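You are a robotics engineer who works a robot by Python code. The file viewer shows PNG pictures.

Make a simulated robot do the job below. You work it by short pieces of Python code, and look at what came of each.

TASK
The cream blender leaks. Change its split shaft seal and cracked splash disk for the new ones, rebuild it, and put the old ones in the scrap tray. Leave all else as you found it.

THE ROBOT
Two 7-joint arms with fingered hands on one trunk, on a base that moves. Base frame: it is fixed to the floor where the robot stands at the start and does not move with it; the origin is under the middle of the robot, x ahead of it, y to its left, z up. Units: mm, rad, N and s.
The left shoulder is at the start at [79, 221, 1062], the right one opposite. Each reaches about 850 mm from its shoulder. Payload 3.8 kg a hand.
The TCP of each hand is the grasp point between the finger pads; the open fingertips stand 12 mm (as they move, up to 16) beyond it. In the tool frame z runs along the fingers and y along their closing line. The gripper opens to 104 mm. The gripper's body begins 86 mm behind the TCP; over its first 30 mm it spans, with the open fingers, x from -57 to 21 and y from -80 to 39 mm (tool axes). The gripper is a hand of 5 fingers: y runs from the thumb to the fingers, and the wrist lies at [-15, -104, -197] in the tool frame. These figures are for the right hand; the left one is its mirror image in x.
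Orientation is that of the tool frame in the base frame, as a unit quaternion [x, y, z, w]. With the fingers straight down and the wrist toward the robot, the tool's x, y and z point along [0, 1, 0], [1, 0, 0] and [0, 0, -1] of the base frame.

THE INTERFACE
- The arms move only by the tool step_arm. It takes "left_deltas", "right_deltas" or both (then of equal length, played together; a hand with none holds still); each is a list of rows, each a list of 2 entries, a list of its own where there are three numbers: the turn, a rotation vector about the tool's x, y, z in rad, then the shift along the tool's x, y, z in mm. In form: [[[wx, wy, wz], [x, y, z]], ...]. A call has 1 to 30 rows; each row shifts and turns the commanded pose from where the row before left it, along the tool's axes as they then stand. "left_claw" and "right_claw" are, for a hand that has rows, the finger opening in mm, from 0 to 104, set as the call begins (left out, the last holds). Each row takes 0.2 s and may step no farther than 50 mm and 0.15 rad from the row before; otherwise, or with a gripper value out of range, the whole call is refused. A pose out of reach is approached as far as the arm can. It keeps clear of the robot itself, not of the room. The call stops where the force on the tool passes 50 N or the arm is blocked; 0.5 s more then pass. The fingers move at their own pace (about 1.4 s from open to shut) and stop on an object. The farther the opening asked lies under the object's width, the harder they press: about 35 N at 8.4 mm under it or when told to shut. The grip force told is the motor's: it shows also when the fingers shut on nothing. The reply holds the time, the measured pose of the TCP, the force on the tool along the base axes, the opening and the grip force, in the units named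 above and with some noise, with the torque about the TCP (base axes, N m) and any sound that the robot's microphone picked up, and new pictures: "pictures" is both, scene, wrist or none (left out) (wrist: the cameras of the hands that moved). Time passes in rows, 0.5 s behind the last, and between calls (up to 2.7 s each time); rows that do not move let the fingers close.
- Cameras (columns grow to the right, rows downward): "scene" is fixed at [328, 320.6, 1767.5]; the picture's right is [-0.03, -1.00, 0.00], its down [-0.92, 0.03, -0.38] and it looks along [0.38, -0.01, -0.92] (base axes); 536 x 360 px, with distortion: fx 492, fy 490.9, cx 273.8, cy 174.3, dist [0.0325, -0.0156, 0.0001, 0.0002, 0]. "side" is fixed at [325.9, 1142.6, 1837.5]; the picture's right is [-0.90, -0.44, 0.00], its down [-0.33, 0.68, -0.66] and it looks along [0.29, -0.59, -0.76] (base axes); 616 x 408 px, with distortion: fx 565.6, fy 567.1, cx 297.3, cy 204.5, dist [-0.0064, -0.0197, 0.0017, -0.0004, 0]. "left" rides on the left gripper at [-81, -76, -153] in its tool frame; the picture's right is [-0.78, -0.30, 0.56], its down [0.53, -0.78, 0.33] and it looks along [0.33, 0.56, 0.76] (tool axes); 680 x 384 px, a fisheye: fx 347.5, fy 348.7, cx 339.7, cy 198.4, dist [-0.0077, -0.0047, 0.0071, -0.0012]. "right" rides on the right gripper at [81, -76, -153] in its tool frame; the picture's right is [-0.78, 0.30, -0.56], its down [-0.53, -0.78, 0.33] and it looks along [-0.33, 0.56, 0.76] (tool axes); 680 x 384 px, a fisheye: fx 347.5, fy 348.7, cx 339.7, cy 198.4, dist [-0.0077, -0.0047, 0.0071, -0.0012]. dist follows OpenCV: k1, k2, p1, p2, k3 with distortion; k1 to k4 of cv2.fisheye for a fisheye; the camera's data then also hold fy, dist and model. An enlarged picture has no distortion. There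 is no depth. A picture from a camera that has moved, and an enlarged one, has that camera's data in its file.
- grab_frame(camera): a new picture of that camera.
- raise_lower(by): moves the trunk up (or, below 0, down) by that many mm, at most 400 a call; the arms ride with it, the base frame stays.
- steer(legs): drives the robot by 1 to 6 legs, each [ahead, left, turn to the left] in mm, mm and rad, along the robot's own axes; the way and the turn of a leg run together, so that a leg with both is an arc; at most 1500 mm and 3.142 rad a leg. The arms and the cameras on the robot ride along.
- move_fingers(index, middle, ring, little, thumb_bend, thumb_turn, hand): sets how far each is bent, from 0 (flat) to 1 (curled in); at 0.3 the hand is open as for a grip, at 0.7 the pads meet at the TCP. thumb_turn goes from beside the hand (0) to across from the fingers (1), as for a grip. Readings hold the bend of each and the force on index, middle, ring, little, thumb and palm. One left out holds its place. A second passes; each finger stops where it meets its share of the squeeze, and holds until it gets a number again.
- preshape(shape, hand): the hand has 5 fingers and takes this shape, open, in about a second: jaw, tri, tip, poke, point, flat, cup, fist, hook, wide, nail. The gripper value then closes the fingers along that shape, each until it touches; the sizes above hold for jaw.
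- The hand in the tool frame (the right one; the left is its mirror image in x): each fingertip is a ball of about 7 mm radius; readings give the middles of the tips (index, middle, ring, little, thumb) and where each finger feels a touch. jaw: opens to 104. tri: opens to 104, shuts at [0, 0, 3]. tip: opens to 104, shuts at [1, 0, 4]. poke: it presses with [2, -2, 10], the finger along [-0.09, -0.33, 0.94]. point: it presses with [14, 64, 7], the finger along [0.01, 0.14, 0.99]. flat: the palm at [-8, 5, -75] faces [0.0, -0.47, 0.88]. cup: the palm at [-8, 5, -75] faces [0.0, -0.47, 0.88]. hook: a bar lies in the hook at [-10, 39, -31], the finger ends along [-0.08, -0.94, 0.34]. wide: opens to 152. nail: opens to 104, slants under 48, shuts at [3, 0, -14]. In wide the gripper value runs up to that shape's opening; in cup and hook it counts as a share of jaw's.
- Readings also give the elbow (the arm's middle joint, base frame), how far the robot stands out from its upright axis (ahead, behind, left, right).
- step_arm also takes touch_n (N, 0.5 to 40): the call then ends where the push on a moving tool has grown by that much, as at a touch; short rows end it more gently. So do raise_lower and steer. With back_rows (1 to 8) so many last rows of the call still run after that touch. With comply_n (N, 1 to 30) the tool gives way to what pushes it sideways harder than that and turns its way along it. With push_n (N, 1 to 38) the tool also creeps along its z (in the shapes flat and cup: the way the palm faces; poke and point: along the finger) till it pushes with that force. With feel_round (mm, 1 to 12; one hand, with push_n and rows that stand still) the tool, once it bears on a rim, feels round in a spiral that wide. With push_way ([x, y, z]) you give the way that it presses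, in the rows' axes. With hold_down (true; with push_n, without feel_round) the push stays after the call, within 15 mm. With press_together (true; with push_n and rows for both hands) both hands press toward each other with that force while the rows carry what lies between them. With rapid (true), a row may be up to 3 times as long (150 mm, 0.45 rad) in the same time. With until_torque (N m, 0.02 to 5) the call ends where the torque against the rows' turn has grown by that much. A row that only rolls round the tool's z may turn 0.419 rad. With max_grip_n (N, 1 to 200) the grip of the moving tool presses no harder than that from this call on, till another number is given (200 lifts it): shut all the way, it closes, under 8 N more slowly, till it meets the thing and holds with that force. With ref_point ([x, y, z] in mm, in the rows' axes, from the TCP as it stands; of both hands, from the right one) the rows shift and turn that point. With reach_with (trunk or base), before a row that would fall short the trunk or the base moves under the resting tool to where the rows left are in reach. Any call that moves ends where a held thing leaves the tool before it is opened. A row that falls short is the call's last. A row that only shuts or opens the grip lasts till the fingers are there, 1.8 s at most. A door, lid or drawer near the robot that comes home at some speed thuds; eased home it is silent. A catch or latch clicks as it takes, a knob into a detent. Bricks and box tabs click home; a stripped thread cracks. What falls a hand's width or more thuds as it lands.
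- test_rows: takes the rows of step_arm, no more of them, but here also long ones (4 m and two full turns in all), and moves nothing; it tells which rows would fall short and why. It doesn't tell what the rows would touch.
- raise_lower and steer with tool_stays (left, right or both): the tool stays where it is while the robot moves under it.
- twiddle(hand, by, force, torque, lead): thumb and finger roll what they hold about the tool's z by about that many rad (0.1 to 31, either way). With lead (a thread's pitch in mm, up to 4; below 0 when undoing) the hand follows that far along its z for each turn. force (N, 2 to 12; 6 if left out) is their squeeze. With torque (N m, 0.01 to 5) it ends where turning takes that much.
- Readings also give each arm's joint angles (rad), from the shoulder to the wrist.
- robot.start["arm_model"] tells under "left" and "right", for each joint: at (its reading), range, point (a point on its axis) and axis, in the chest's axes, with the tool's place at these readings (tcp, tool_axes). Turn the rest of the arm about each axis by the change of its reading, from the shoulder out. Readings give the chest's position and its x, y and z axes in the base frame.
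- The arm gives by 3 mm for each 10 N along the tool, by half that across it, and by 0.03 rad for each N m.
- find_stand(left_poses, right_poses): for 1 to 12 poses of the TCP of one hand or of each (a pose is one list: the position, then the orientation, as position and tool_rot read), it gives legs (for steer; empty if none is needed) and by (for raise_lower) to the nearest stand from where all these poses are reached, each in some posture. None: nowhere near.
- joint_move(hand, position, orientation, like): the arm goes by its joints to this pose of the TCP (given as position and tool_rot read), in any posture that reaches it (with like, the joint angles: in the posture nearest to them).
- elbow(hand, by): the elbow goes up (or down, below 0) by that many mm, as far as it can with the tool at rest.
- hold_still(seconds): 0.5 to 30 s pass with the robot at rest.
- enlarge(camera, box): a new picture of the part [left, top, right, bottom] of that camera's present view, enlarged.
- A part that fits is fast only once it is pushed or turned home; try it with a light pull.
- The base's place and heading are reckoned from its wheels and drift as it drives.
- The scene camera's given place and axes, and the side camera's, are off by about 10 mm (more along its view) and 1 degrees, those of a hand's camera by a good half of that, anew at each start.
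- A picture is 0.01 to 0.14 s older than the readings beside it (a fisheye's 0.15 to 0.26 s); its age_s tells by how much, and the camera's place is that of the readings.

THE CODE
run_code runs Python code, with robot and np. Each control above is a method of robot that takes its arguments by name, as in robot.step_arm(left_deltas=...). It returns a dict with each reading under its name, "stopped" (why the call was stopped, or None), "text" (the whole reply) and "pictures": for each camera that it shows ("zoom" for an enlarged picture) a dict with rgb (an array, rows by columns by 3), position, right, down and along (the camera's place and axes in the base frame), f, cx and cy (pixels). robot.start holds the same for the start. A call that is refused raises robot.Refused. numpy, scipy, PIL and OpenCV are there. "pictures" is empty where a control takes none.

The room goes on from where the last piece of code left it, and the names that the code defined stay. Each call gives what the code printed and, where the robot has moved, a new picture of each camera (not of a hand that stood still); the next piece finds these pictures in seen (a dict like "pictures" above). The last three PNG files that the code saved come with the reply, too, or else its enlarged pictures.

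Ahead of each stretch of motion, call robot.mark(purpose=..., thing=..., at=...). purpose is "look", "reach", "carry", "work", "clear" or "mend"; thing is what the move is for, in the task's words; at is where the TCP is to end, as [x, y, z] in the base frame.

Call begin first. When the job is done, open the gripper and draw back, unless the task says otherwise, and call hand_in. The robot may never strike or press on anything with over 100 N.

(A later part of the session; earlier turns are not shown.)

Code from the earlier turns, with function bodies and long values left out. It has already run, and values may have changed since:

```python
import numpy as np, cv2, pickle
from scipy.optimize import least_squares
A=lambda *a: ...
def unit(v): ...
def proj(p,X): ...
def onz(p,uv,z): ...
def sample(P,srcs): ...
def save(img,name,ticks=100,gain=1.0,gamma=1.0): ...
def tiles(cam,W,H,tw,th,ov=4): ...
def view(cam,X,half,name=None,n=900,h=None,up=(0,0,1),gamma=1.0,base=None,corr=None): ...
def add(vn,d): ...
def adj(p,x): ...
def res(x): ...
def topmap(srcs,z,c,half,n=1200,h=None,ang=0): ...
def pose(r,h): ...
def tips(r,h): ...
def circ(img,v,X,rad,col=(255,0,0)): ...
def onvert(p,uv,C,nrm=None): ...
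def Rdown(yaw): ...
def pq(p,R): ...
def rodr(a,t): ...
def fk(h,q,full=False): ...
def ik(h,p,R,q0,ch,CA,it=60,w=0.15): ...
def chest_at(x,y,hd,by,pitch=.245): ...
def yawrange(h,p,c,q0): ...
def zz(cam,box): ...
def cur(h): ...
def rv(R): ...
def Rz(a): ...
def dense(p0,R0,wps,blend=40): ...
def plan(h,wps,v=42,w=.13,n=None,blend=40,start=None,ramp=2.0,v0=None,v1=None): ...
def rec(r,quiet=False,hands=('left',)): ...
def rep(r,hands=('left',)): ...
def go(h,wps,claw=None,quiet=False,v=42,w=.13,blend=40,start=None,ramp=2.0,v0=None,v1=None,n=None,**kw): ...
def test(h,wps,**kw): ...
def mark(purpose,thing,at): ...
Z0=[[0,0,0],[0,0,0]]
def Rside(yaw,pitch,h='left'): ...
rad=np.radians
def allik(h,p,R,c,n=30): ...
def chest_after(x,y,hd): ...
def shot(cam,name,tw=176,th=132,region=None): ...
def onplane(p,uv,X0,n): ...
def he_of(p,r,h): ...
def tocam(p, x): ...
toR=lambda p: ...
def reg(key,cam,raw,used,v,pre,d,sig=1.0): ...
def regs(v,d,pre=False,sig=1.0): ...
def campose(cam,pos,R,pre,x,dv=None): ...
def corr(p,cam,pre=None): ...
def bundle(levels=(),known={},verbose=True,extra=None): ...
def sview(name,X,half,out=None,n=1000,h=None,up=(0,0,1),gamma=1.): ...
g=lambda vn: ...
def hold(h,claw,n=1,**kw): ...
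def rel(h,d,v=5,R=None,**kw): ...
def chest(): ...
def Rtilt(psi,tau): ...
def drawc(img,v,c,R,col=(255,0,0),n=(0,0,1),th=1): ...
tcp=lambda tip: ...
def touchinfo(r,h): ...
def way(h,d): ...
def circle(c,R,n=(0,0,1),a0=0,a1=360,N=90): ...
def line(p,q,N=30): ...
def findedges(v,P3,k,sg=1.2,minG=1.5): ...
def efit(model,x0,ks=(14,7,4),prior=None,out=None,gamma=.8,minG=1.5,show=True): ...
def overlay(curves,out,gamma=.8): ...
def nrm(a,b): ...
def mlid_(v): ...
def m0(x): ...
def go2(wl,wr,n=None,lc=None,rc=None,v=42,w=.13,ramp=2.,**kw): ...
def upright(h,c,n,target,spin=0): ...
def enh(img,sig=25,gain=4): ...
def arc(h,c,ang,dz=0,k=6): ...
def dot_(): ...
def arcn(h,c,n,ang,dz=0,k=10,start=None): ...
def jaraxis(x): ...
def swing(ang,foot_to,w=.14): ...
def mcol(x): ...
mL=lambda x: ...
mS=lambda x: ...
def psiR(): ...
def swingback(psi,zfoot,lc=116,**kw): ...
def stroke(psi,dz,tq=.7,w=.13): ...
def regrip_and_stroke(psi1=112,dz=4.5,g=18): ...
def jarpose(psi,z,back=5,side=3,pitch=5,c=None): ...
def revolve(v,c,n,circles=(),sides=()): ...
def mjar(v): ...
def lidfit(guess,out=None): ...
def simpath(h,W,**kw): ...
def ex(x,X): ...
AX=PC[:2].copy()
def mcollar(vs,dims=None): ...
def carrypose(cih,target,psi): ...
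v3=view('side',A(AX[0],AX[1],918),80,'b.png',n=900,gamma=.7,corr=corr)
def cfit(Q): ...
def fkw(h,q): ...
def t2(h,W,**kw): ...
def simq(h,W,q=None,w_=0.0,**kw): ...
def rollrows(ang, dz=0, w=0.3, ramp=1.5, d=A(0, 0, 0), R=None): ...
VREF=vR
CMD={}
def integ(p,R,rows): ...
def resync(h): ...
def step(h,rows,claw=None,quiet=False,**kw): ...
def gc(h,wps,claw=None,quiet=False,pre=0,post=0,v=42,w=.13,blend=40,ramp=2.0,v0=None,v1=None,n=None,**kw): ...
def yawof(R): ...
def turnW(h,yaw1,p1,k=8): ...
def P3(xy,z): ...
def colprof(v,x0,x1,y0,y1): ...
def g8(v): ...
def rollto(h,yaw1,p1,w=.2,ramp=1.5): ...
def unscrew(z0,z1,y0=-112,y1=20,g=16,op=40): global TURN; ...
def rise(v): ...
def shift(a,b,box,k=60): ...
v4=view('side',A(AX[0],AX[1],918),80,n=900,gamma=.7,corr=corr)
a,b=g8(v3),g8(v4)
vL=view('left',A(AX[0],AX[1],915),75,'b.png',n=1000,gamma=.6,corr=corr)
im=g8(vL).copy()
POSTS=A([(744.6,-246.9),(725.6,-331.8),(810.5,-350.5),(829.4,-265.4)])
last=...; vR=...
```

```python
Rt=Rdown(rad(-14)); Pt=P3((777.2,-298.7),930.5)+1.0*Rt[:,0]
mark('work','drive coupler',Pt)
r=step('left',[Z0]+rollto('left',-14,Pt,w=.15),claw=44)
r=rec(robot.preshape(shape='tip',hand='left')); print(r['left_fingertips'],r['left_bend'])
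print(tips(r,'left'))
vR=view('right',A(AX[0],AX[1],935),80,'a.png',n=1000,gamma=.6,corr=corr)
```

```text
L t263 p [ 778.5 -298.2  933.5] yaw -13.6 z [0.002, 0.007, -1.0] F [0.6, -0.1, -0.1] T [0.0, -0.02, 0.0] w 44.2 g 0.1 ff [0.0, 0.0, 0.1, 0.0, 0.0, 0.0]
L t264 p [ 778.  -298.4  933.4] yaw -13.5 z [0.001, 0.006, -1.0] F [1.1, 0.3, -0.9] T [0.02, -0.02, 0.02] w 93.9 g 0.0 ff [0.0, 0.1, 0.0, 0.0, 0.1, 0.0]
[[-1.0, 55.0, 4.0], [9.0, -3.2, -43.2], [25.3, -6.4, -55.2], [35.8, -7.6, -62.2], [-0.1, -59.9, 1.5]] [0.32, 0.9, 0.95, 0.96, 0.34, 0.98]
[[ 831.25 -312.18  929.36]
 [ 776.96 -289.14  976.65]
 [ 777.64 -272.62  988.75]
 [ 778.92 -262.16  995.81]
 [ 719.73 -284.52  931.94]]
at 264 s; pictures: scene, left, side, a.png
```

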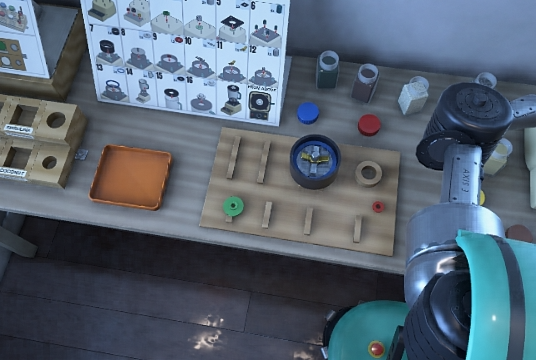

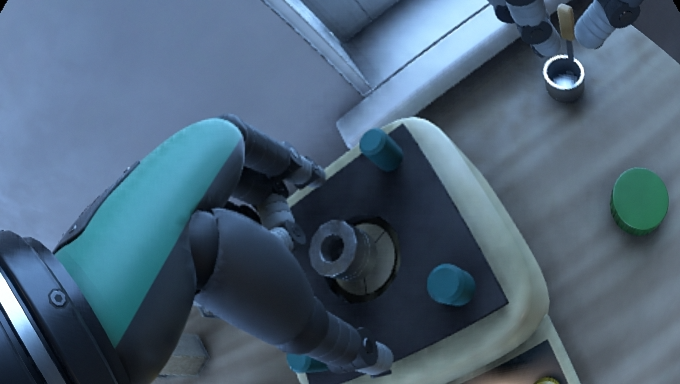

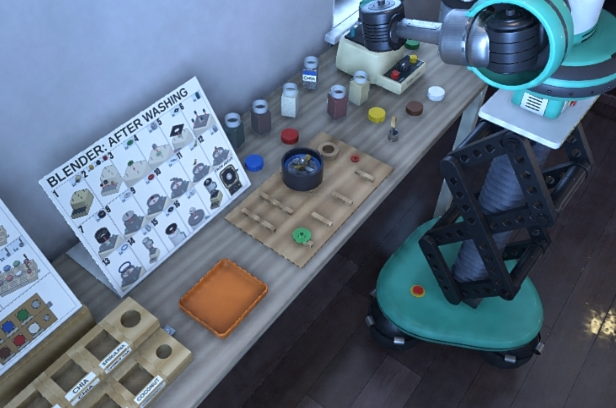

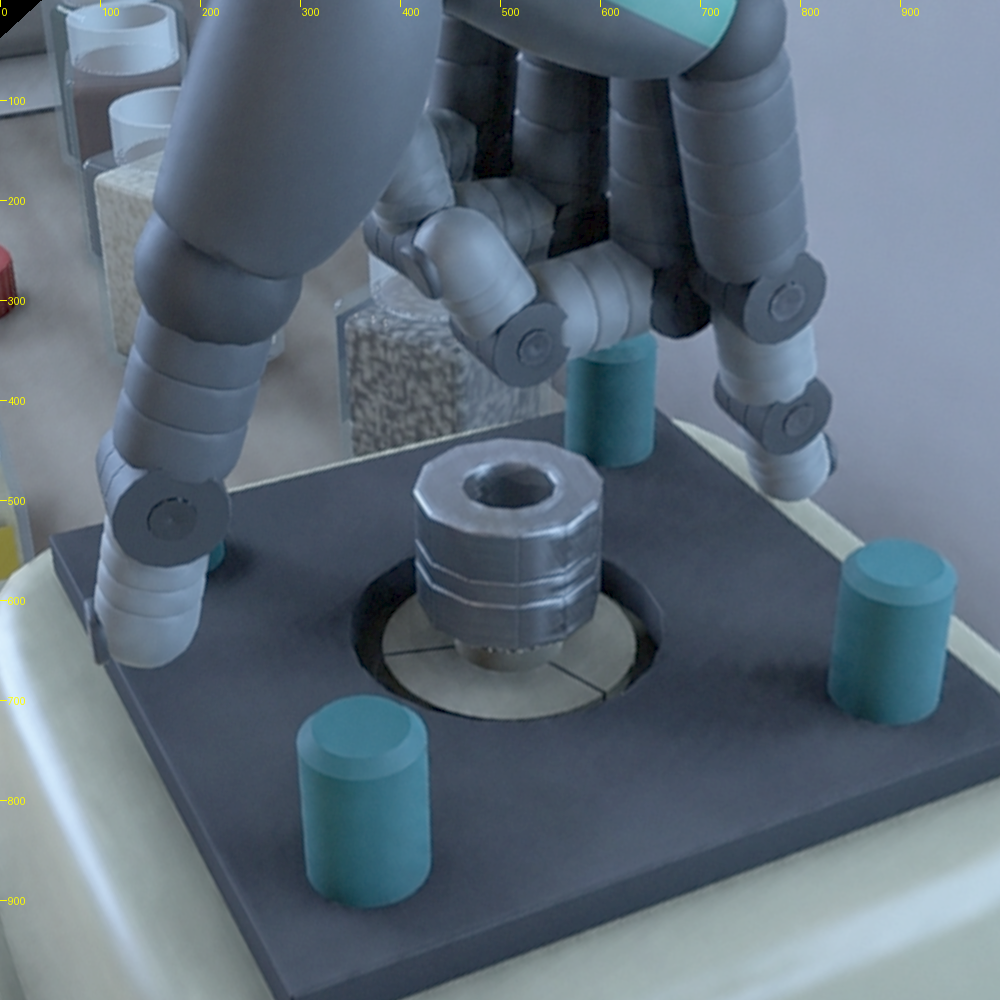

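```python
r=gc('left',[(CMD['left'][0]+A(-.5,0,-3.5),None)],claw=34,n=4); print(r['left_fingertips'])
r=rec(robot.twiddle(hand='left',by=-16,force=7,lead=-1.25)); print(r['text']); resync('left')
vR=view('right',A(AX[0],AX[1],925),45,'a.png',n=900,gamma=.6,corr=corr); print(rise(vR))
```

```text
L t267 p [ 776.3 -298.6  928.9] yaw -13.5 z [0.001, 0.006, -1.0] F [-0.4, 0.0, 0.4] T [0.01, 0.02, 0.0] w 33.2 g 0.2 ff [0.1, 0.1, 0.0, 0.0, 0.0, 0.1]
[[-0.1, 25.0, 3.0], [8.6, -3.8, -46.8], [25.3, -6.4, -55.2], [35.8, -7.4, -61.2], [0.0, -25.5, 2.8]]
L t307 p [ 773.8 -301.   933.7] yaw 16.4 z [-0.004, 0.005, -1.0] F [-0.3, 1.1, -0.7] T [0.0, 0.01, 0.04] w 24.2 g 7.1 ff [6.1, 0.0, 0.1, 0.1, 5.8, 0.0]
   stopped: it has come off its thread and is still held ['fingers rolled: -5.76', 'strokes: 4', 'stopped: it has come off its thread and is still held']
time_s: 306.8
left_position: [773.8, -301.0, 933.7]
left_tool_rot: [0.599, 0.8, 0.001, -0.003]
left_wrist_force: [-0.3, 1.1, -0.7]
left_torque: [0.0, 0.01, 0.04]
left_gripper_width: 24.2
left_gripper_force: 7.1
left_shape: tip
left_bend: [0.6, 1.0, 1.0, 1.0, 0.62, 1.0]
left_finger forces: [6.1, 0.0, 0.1, 0.1, 5.8, 0.0]
left_fingertips: [[0.5, 20.8, 3.9], [8.2, -1.3, -59.2], [25.3, -4.9, -64.6], [37.6, -4.9, -70.4], [0.4, -18.5, 3.5]]
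left_touch: [[0.4, 17.1, 2.0], -, -, -, [-0.5, -14.0, 0.7]]
left_joint angles: [1.271, -0.169, -1.517, 1.061, 0.59, -1.635, 1.765]
left_elbow: [613.0, 6.5, 1164.0]
right_position: [756.2, -455.5, 955.7]
right_tool_rot: [0.339, 0.931, 0.125, 0.046]
right_wrist_force: [-0.4, -0.2, 0.3]
right_torque: [0.02, -0.03, 0.0]
right_gripper_width: 9.7
right_gripper_force: 0.0
right_shape: wide
right_bend: [0.67, 0.66, 0.66, 0.66, 0.66, 1.0]
right_finger forces: [0.0, 0.1, 0.0, 0.0, 0.1, 0.0]
right_fingertips: [[6.1, 12.3, 4.6], [-11.4, 11.9, 3.7], [-26.5, 12.8, 1.8], [-42.3, 13.8, -11.9], [-0.7, -13.0, 3.3]]
right_joint angles: [-1.058, 2.433, 0.241, 1.354, -2.581, -0.791, -2.082]
right_elbow: [428.4, -512.9, 1333.9]
trunk travel left (down, up): [-330.0, 126.0]
robot x, y, heading: [295.0, -58.5, -0.24]
stands out: [602.0, 351.0, 331.0, 474.0]
chest position: [281.0, -59.1, 1258.9]
chest axes: [[0.9695, -0.2412, -0.0436], [0.2415, 0.9704, 0.0001], [0.0422, -0.0107, 0.9991]]
fingers rolled: -5.76
strokes: 4
stopped: it has come off its thread and is still held
(np.float64(-1.83), np.float32(0.97))
at 307 s; pictures: scene, left, side, a.png
```

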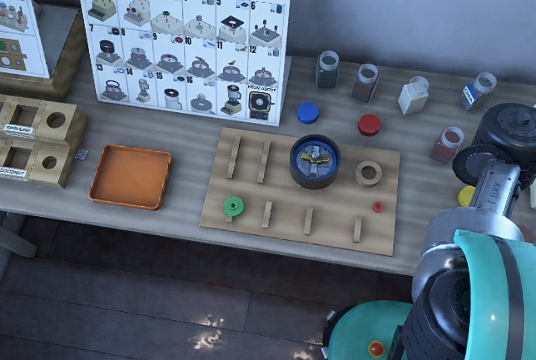

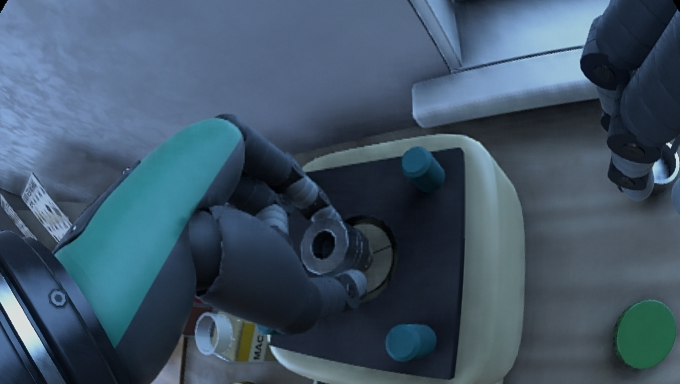

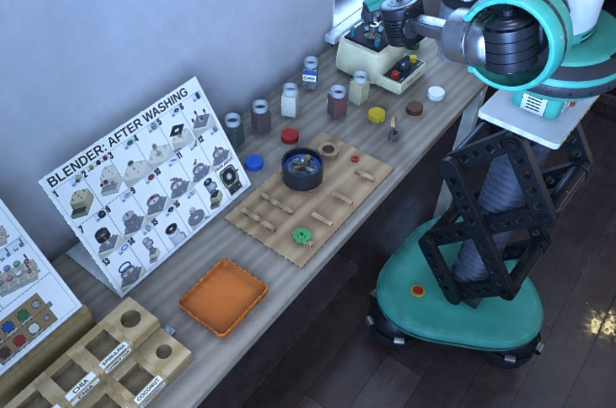

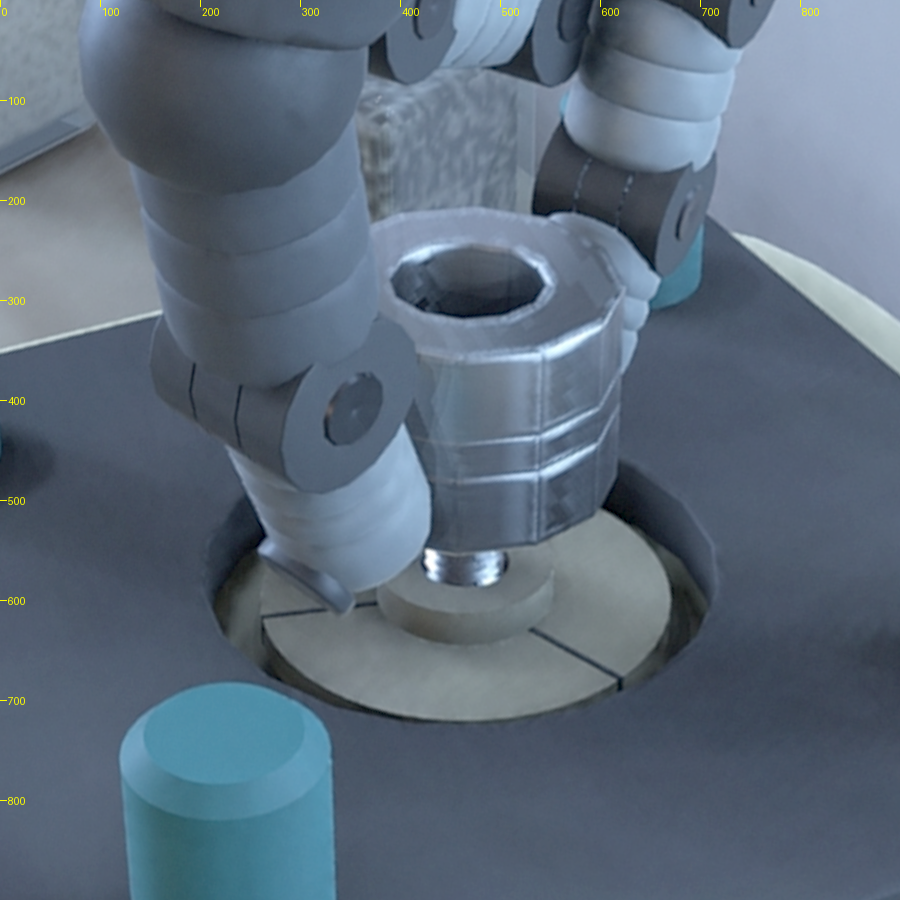

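```python
p,R=cur('left')
vL=view('left',P3(p,932),36,'a.png',n=1000,gamma=.6,corr=corr)
v4=view('side',A(AX[0],AX[1],925),50,'b.png',n=900,gamma=.7,corr=corr); print(p,CMD['left'][0])
```

```text
[ 773.8 -301.   933.7] [ 773.8 -301.   933.7]
at 307 s; pictures: a.png, b.png
```

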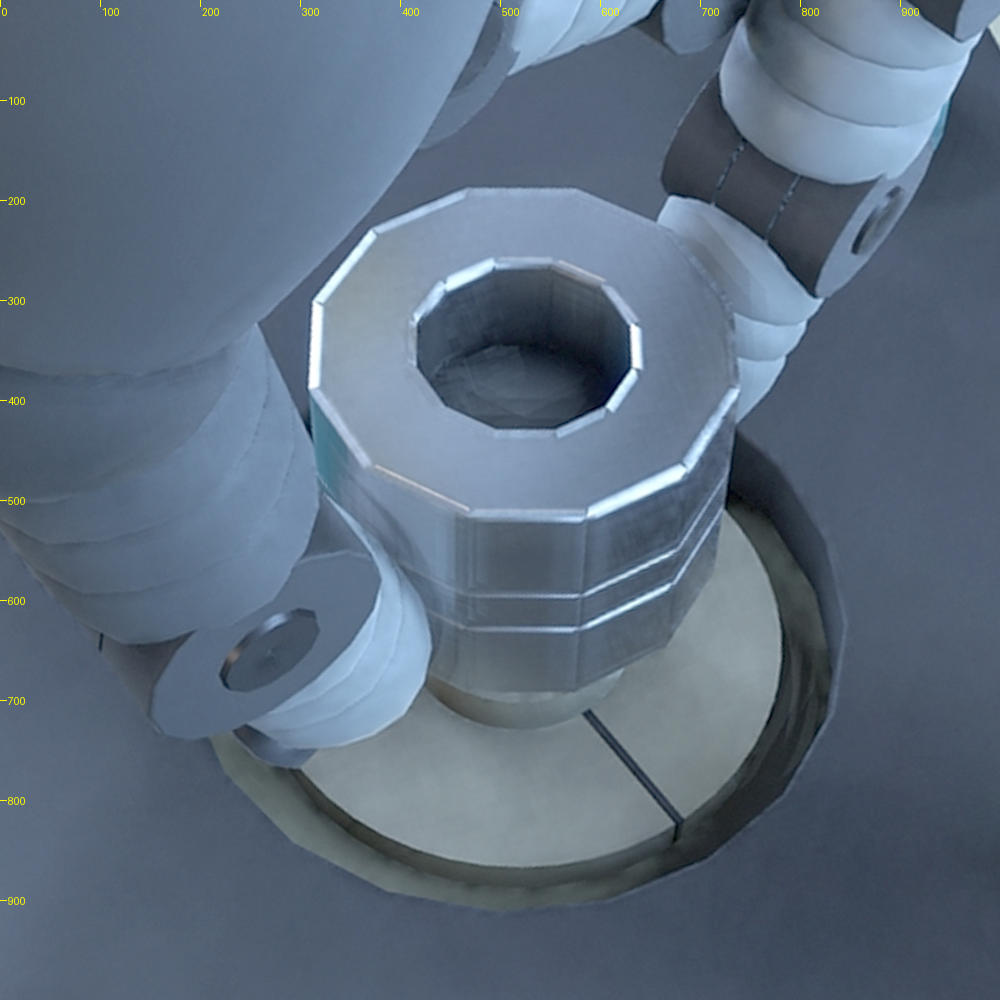

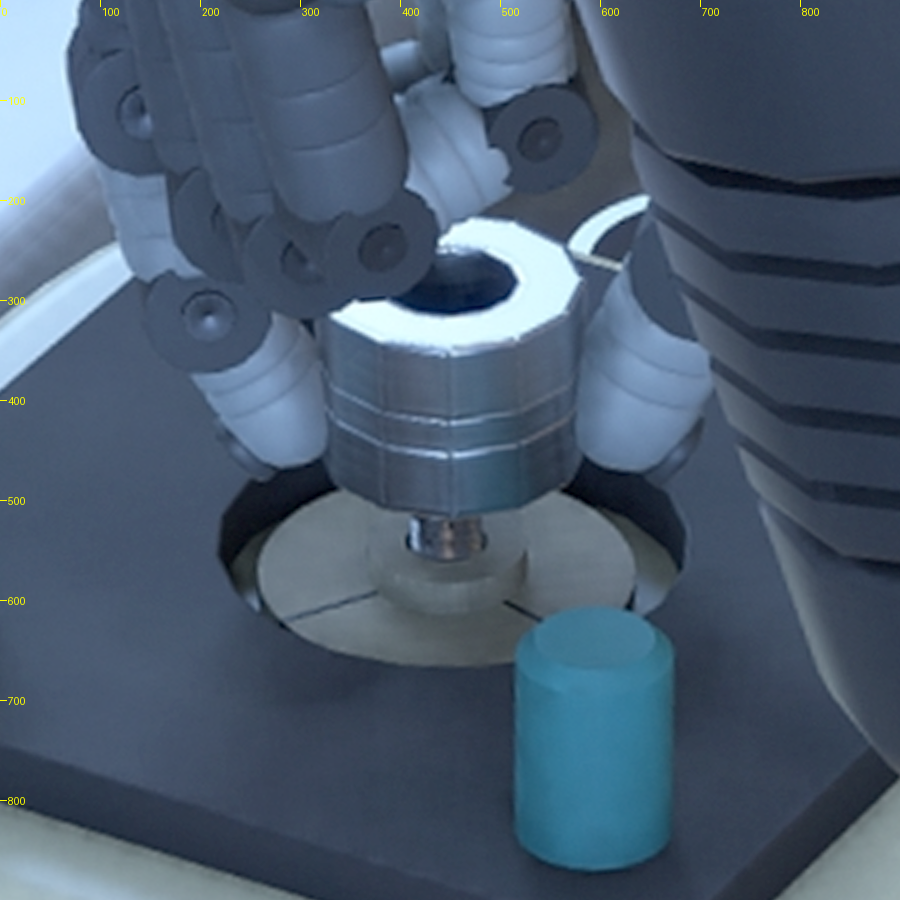

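```python
tl=A([(466,187),(577,188),(676,235),(736,310),(740,390),(686,476),(587,522),(469,519),(368,470),(308,388),(313,302),(372,230)])
def polyfit(v,uv,Rr,x0,H=None,extra=None):
    # regular polygon pose from its corner pixels
    def res(x):
        n=nrm(x[3],x[4]); a=unit(A(1,0,0)-n*n[0]); b=np.cross(n,a); t=x[5]-np.arange(len(uv))*2*np.pi/len(uv)
        Q=x[:3]+Rr*(np.outer(np.cos(t),a)+np.outer(np.sin(t),b)); r=[(proj(v,Q)-uv).ravel()]
        if extra:
            for i,h,q in extra: r.append(proj(v,Q[i]-n*h)-q)
        return np.concatenate(r)
    best=min((least_squares(res,np.r_[x0,0,0,t0],loss='soft_l1',f_scale=2) for t0 in np.arange(6)),key=lambda s:s.cost); return best.x,np.sqrt(np.mean(best.fun**2))
x,e=polyfit(vL,tl,15.05,P3(p,942),extra=[(6,21,(576,692)),(7,21,(467,689))]); print(x,e,np.degrees(x[3:5]))
dl=A([(778,620),(780,660),(755,750),(682,822),(600,857),(520,867),(420,853),(330,802),(740,510)])
print(cfit(onz(vL,dl,907.3)))
CT=x[:3]; n=nrm(x[3],x[4]); CB=CT-21*n; print('bottom',CB,'in tool',R.T@(CB-p))
U=A(np.cos(rad(-12.3)),np.sin(rad(-12.3))); V=A(-U[1],U[0])
for q in [(583,722),(0,549),(310,262)]:
    X=onz(v3,q,911)[:2]-AX; print(X@U,X@V)
dot_()
```

```text
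[ 776.61 -299.42  946.      0.01   -0.01  -42.63] 2.102795301884721 [ 0.76 -0.5 ]
(array([ 777.35, -297.05]), np.float64(21.766419656799055))
bottom [ 776.33 -299.23  925.  ] in tool [0.93 2.94 8.7 ]
-58.93650107717908 56.41839200567944
57.54163701667737 58.809091229243776
61.34019106895498 -54.792110732868856
at 307 s; pictures: z.png
```

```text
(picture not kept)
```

```python
AXL=A(777.2,-298.6); CPARK=AXL+42.3*V
p,R=cur('left'); CIH=R.T@(CB-p)
Rp=Rdown(rad(-90)); Pp=P3(CPARK,911)-Rp@CIH; print(Pp)
mark('carry','drive coupler',Pp)
W=[(p+A(0,0,22),Rdown(rad(10)),10),(P3((p[:2]+Pp[:2])/2,p[2]+25),Rdown(rad(-40)),15),(Pp+A(0,0,34),Rdown(rad(-85)),12),(Pp+A(0,0,9),Rp)]
r=gc('left',W,v=12,w=.14,v0=(5,8),max_grip_n=9)
vR=view('right',P3(CPARK,925),45,'a.png',n=900,gamma=.6,corr=corr)
vL=view('left',P3(CPARK,920),55,n=900,gamma=.6,corr=corr); im=g8(vL).copy(); drawc(im,vL,P3(CPARK,911),15); drawc(im,vL,P3(AXL,911),26); 
p,R=cur('left'); drawc(im,vL,p+R@CIH,15,(0,255,0)); drawc(im,vL,p+R@CIH+A(0,0,21),15,(0,255,0)); save(im,'b.png'); print(p+R@CIH,CPARK)
```

```text
[ 785.28 -254.33  919.7 ]
L t311 p [ 786.5 -254.2  929.4] yaw -90.0 z [0.002, -0.004, -1.0] F [0.5, 0.0, 0.3] T [0.0, 0.03, 0.03] w 26.4 g 8.9 ff [8.2, 0.0, 0.1, 0.0, 8.0, 0.1]
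[ 787.45 -257.18  920.72] [ 786.21 -257.27]
at 311 s; pictures: scene, left, side, a.png, b.png
```

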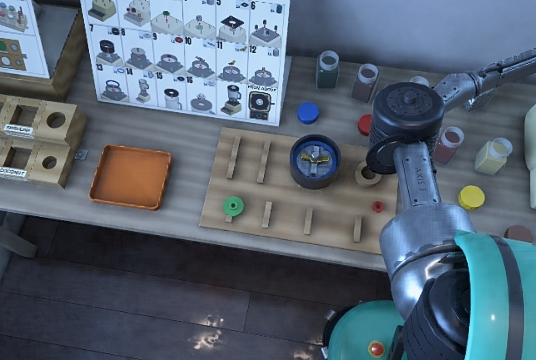

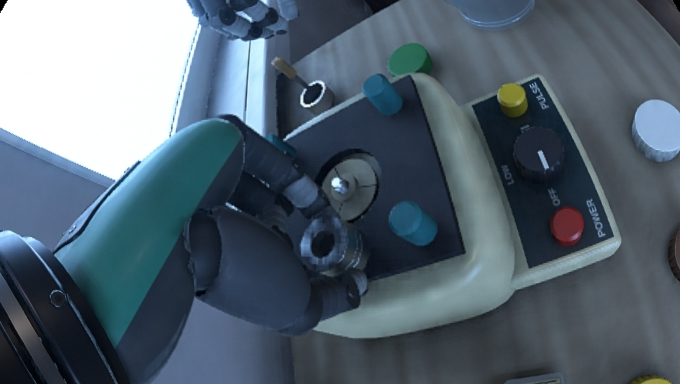

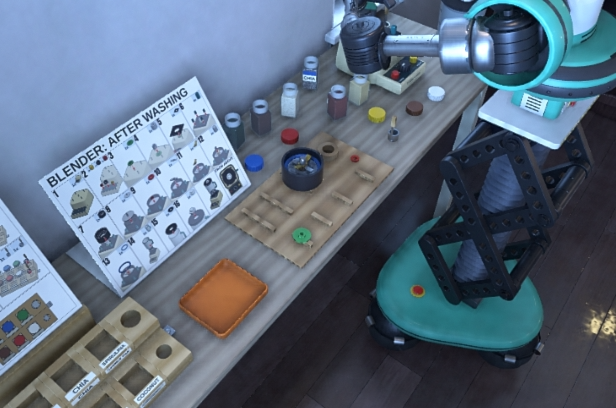

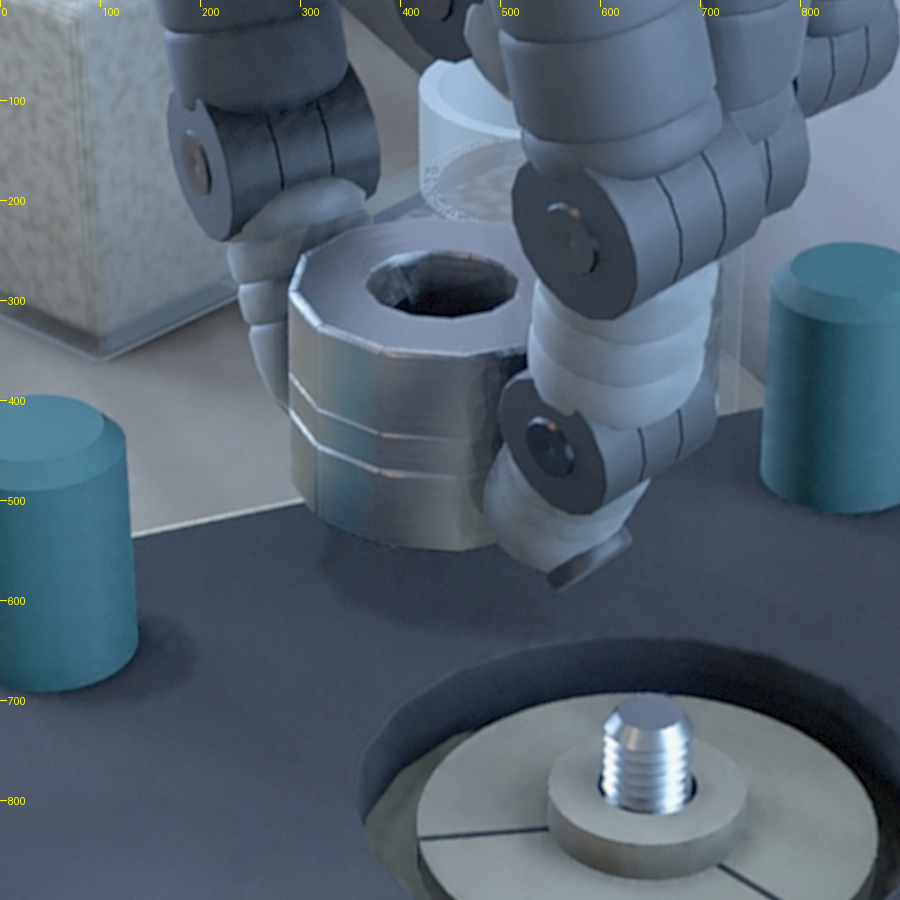

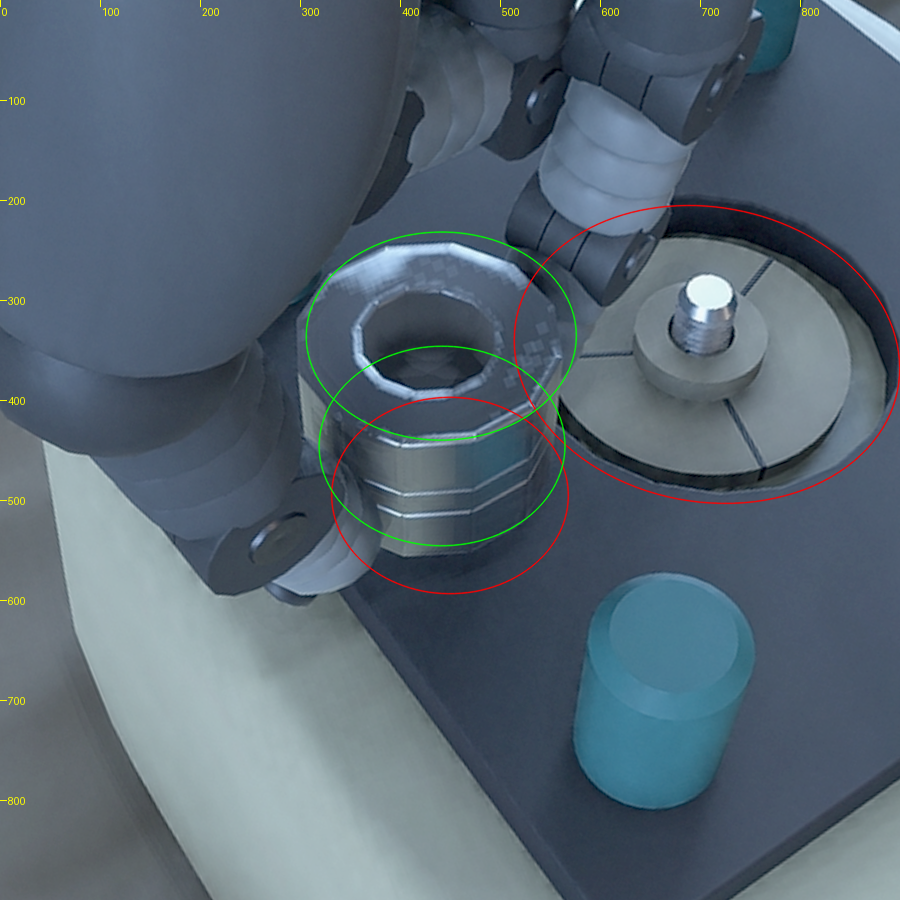

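```python
pc,Rc=CMD['left']
r=gc('left',[(pc+P3(-1.3*V,-4),None,1),(pc+P3(-1.3*V,-14),None)],v=2.2,ramp=1,touch_n=2.5); touchinfo(r,'left')
vR=view('right',P3(CPARK,920),45,'a.png',n=900,gamma=.6,corr=corr)
v4=view('side',P3(CPARK,920),50,'b.png',n=900,gamma=.7,corr=corr)
```

```text
L t312 p [ 786.8 -256.1  923.8] yaw -90.0 z [0.002, -0.004, -1.0] F [0.2, -0.3, 0.2] T [-0.02, 0.0, 0.02] w 27.2 g 9.0 ff [8.2, 0.0, 0.0, 0.0, 7.9, 0.0]
   stopped: stopped in row 5 (left hand): the force on the tool changed by as much as was asked; the commanded pose now lies on the row's line, as far along as the tool got []
   finger 0 tip [ 786.51 -275.31  921.18] contact [ 786.5  -272.11  922.16] dir [-0.    0.96  0.29]
   finger 4 tip [ 786.3  -238.11  921.63] contact [ 785.5  -243.3   922.85] dir [-0.15 -0.96  0.23]
at 312 s; pictures: scene, left, side, a.png, b.png
```

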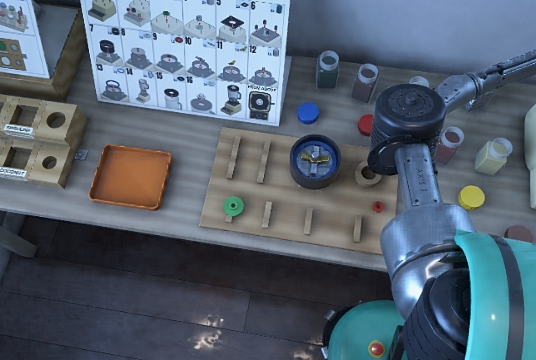

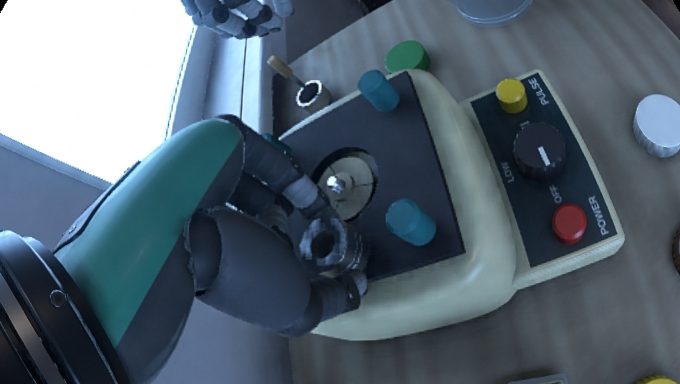

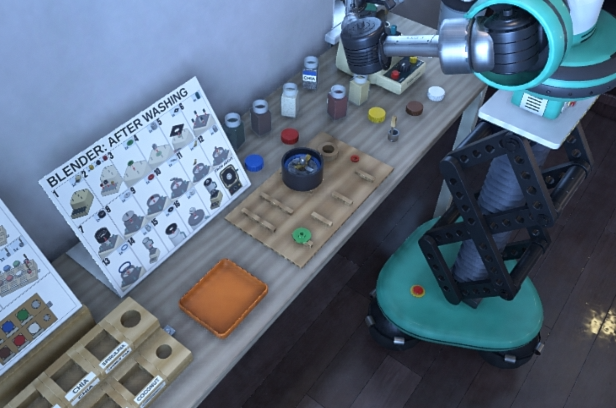

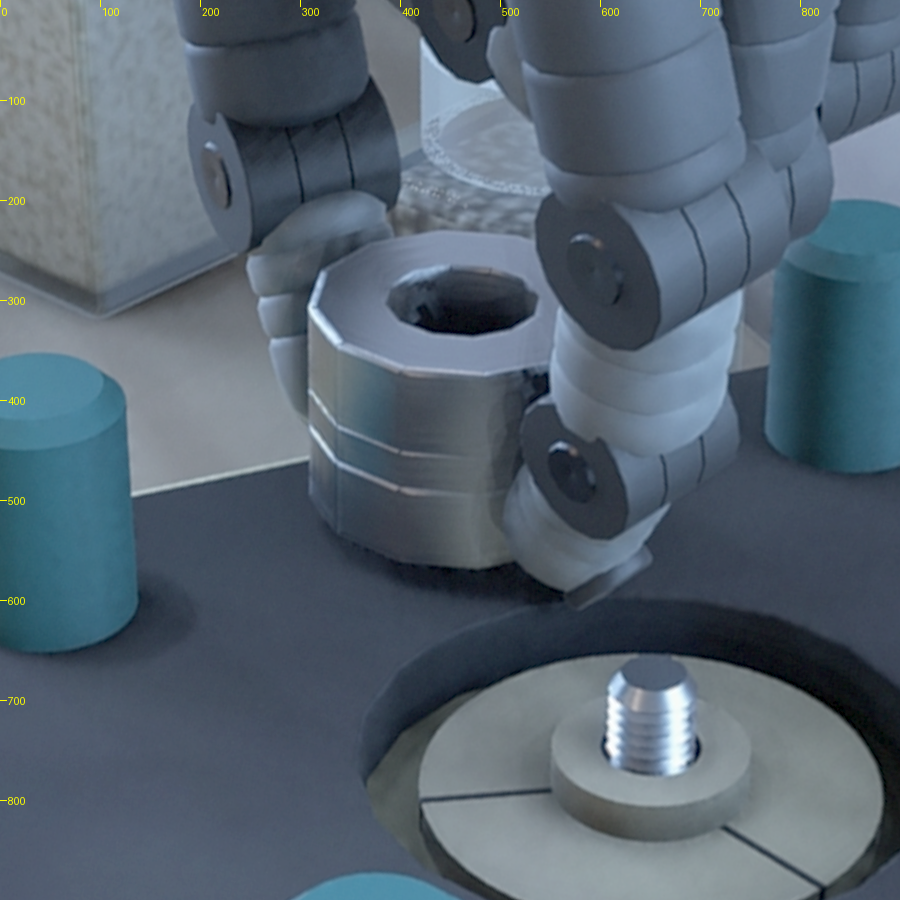

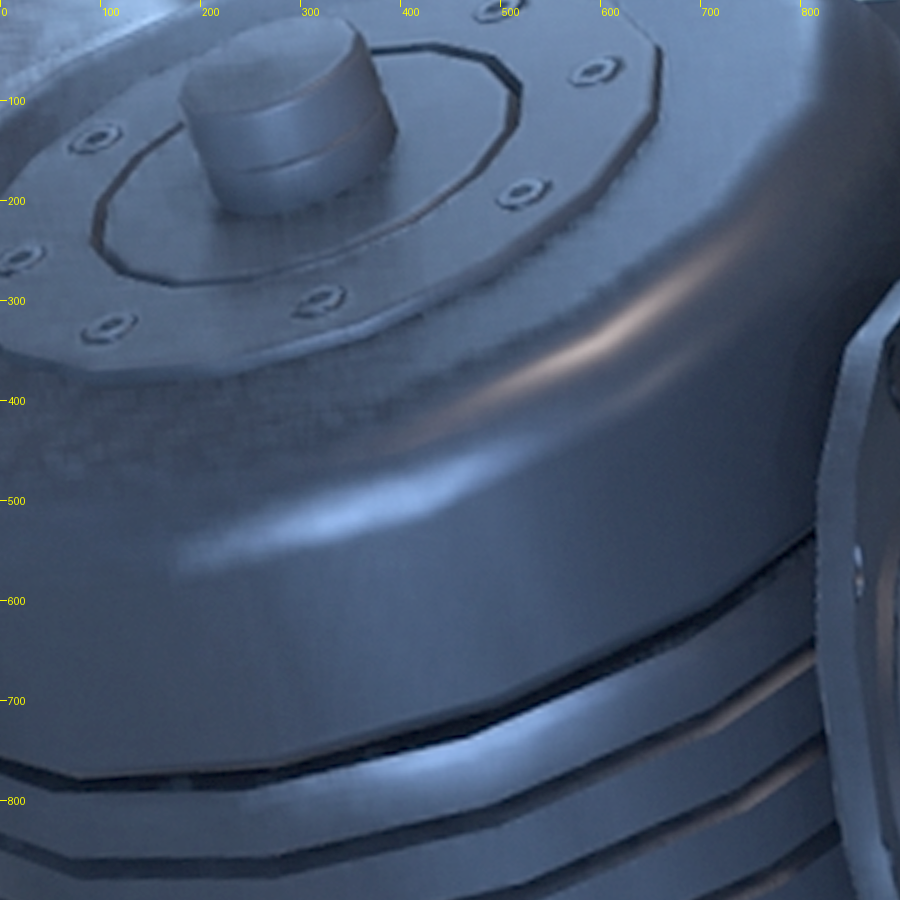

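```python
pc,Rc=CMD['left']
mark('clear','drive coupler',pc+A(0,0,30))
r=step('left',[[[0,0,0],[0,0,.4]],Z0,Z0],claw=35)
Rd=Rdown(rad(-39))
mark('reach','cracked splash disk',P3(AXL,900))
r=gc('left',[(pc+A(0,0,30),None,8),(P3(AXL,958),Rd)],v=14,w=.13,v0=(7,12))
r=rec(robot.preshape(shape='nail',hand='left')); print(r['left_fingertips'],r['left_bend'])
vR=view('right',A(AX[0],AX[1],945),80,'a.png',n=1000,gamma=.6,corr=corr)
```

```text
L t314 p [ 786.8 -255.2  924.6] yaw -90.0 z [0.002, -0.004, -1.0] F [0.4, 0.2, -0.6] T [0.01, -0.02, 0.0] w 36.1 g 0.0 ff [0.0, 0.1, 0.0, 0.0, 0.1, 0.1]
L t317 p [ 777.  -297.4  957.2] yaw -38.7 z [-0.001, 0.002, -1.0] F [0.7, -0.7, 0.0] T [0.0, -0.01, 0.03] w 36.5 g 0.2 ff [0.0, 0.1, 0.0, 0.0, 0.0, 0.1]
L t318 p [ 777.1 -297.5  957.4] yaw -38.7 z [-0.001, 0.002, -1.0] F [0.0, -0.4, 0.5] T [-0.02, -0.01, -0.01] w 101.8 g 0.0 ff [0.1, 0.0, 0.0, 0.0, 0.0, 0.0]
[[-0.2, 57.9, 2.7], [8.3, -3.0, -46.9], [25.0, -7.0, -55.6], [36.8, -9.2, -62.2], [-0.5, -59.5, 1.7]] [0.31, 0.93, 0.95, 0.96, 0.33, 0.97]
at 318 s; pictures: scene, left, side, a.png
```

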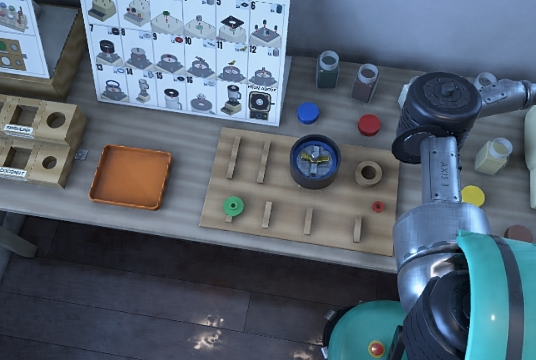

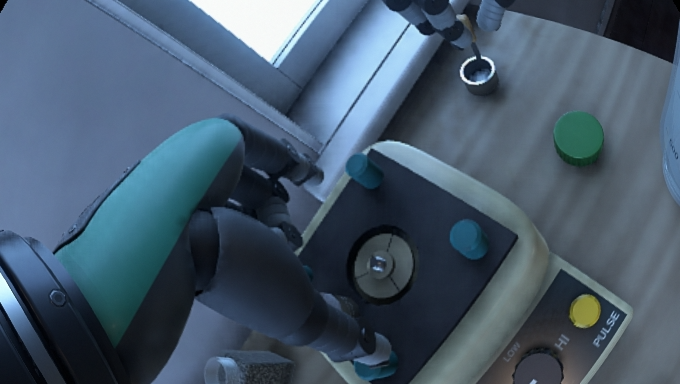

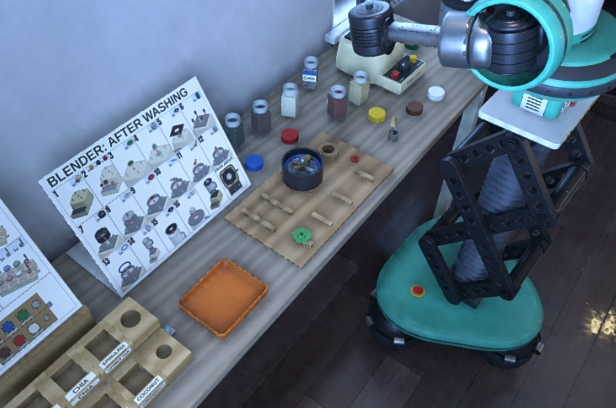

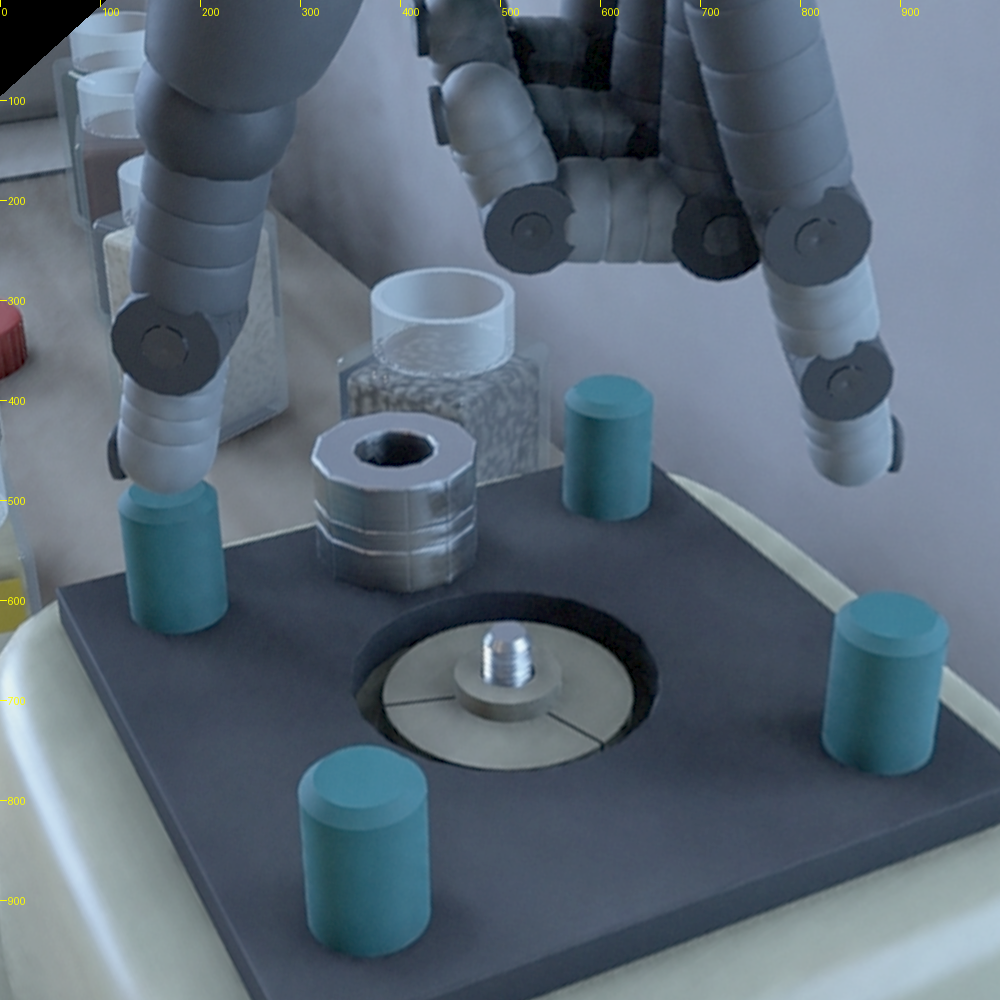

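```python
r=gc('left',[(P3(AXL,922),Rd)],claw=26,v=7,v0=(3,6),post=1); print(r['left_fingertips'],r['left_bend']); print(tips(r,'left'))
vR=view('right',A(AX[0],AX[1],922),45,n=1000,gamma=.6,corr=corr); im=g8(vR).copy()
for t in tips(r,'left')[[0,4]]: circ(im,vR,t,7)
drawc(im,vR,P3(AXL,907.3),21.2); drawc(im,vR,P3(AXL,911.7),9); save(im,'a.png')
vL=view('left',A(AX[0],AX[1],920),45,n=1000,gamma=.6,corr=corr); im=g8(vL).copy()
for t in tips(r,'left')[[0,4]]: circ(im,vL,t,7)
drawc(im,vL,P3(AXL,907.3),21.2); drawc(im,vL,P3(AXL,911.7),9); save(im,'b.png')
```

```text
L t322 p [ 778.  -297.8  922. ] yaw -38.7 z [-0.001, 0.002, -1.0] F [-0.2, -0.2, 0.1] T [-0.03, -0.01, 0.01] w 26.1 g 0.0 ff [0.1, 0.0, 0.0, 0.1, 0.0, 0.0]
[[-1.8, 19.7, -13.6], [9.3, -4.5, -46.6], [25.1, -6.7, -54.9], [36.8, -9.2, -62.2], [-1.9, -19.8, -15.8]] [0.71, 0.93, 0.95, 0.96, 0.5, 1.0]
[[ 792.26 -311.55  935.56]
 [ 780.35 -287.81  968.62]
 [ 788.52 -274.12  976.93]
 [ 793.89 -263.44  984.25]
 [ 761.38 -286.93  937.83]]
at 322 s; pictures: scene, left, side, a.png, b.png
```

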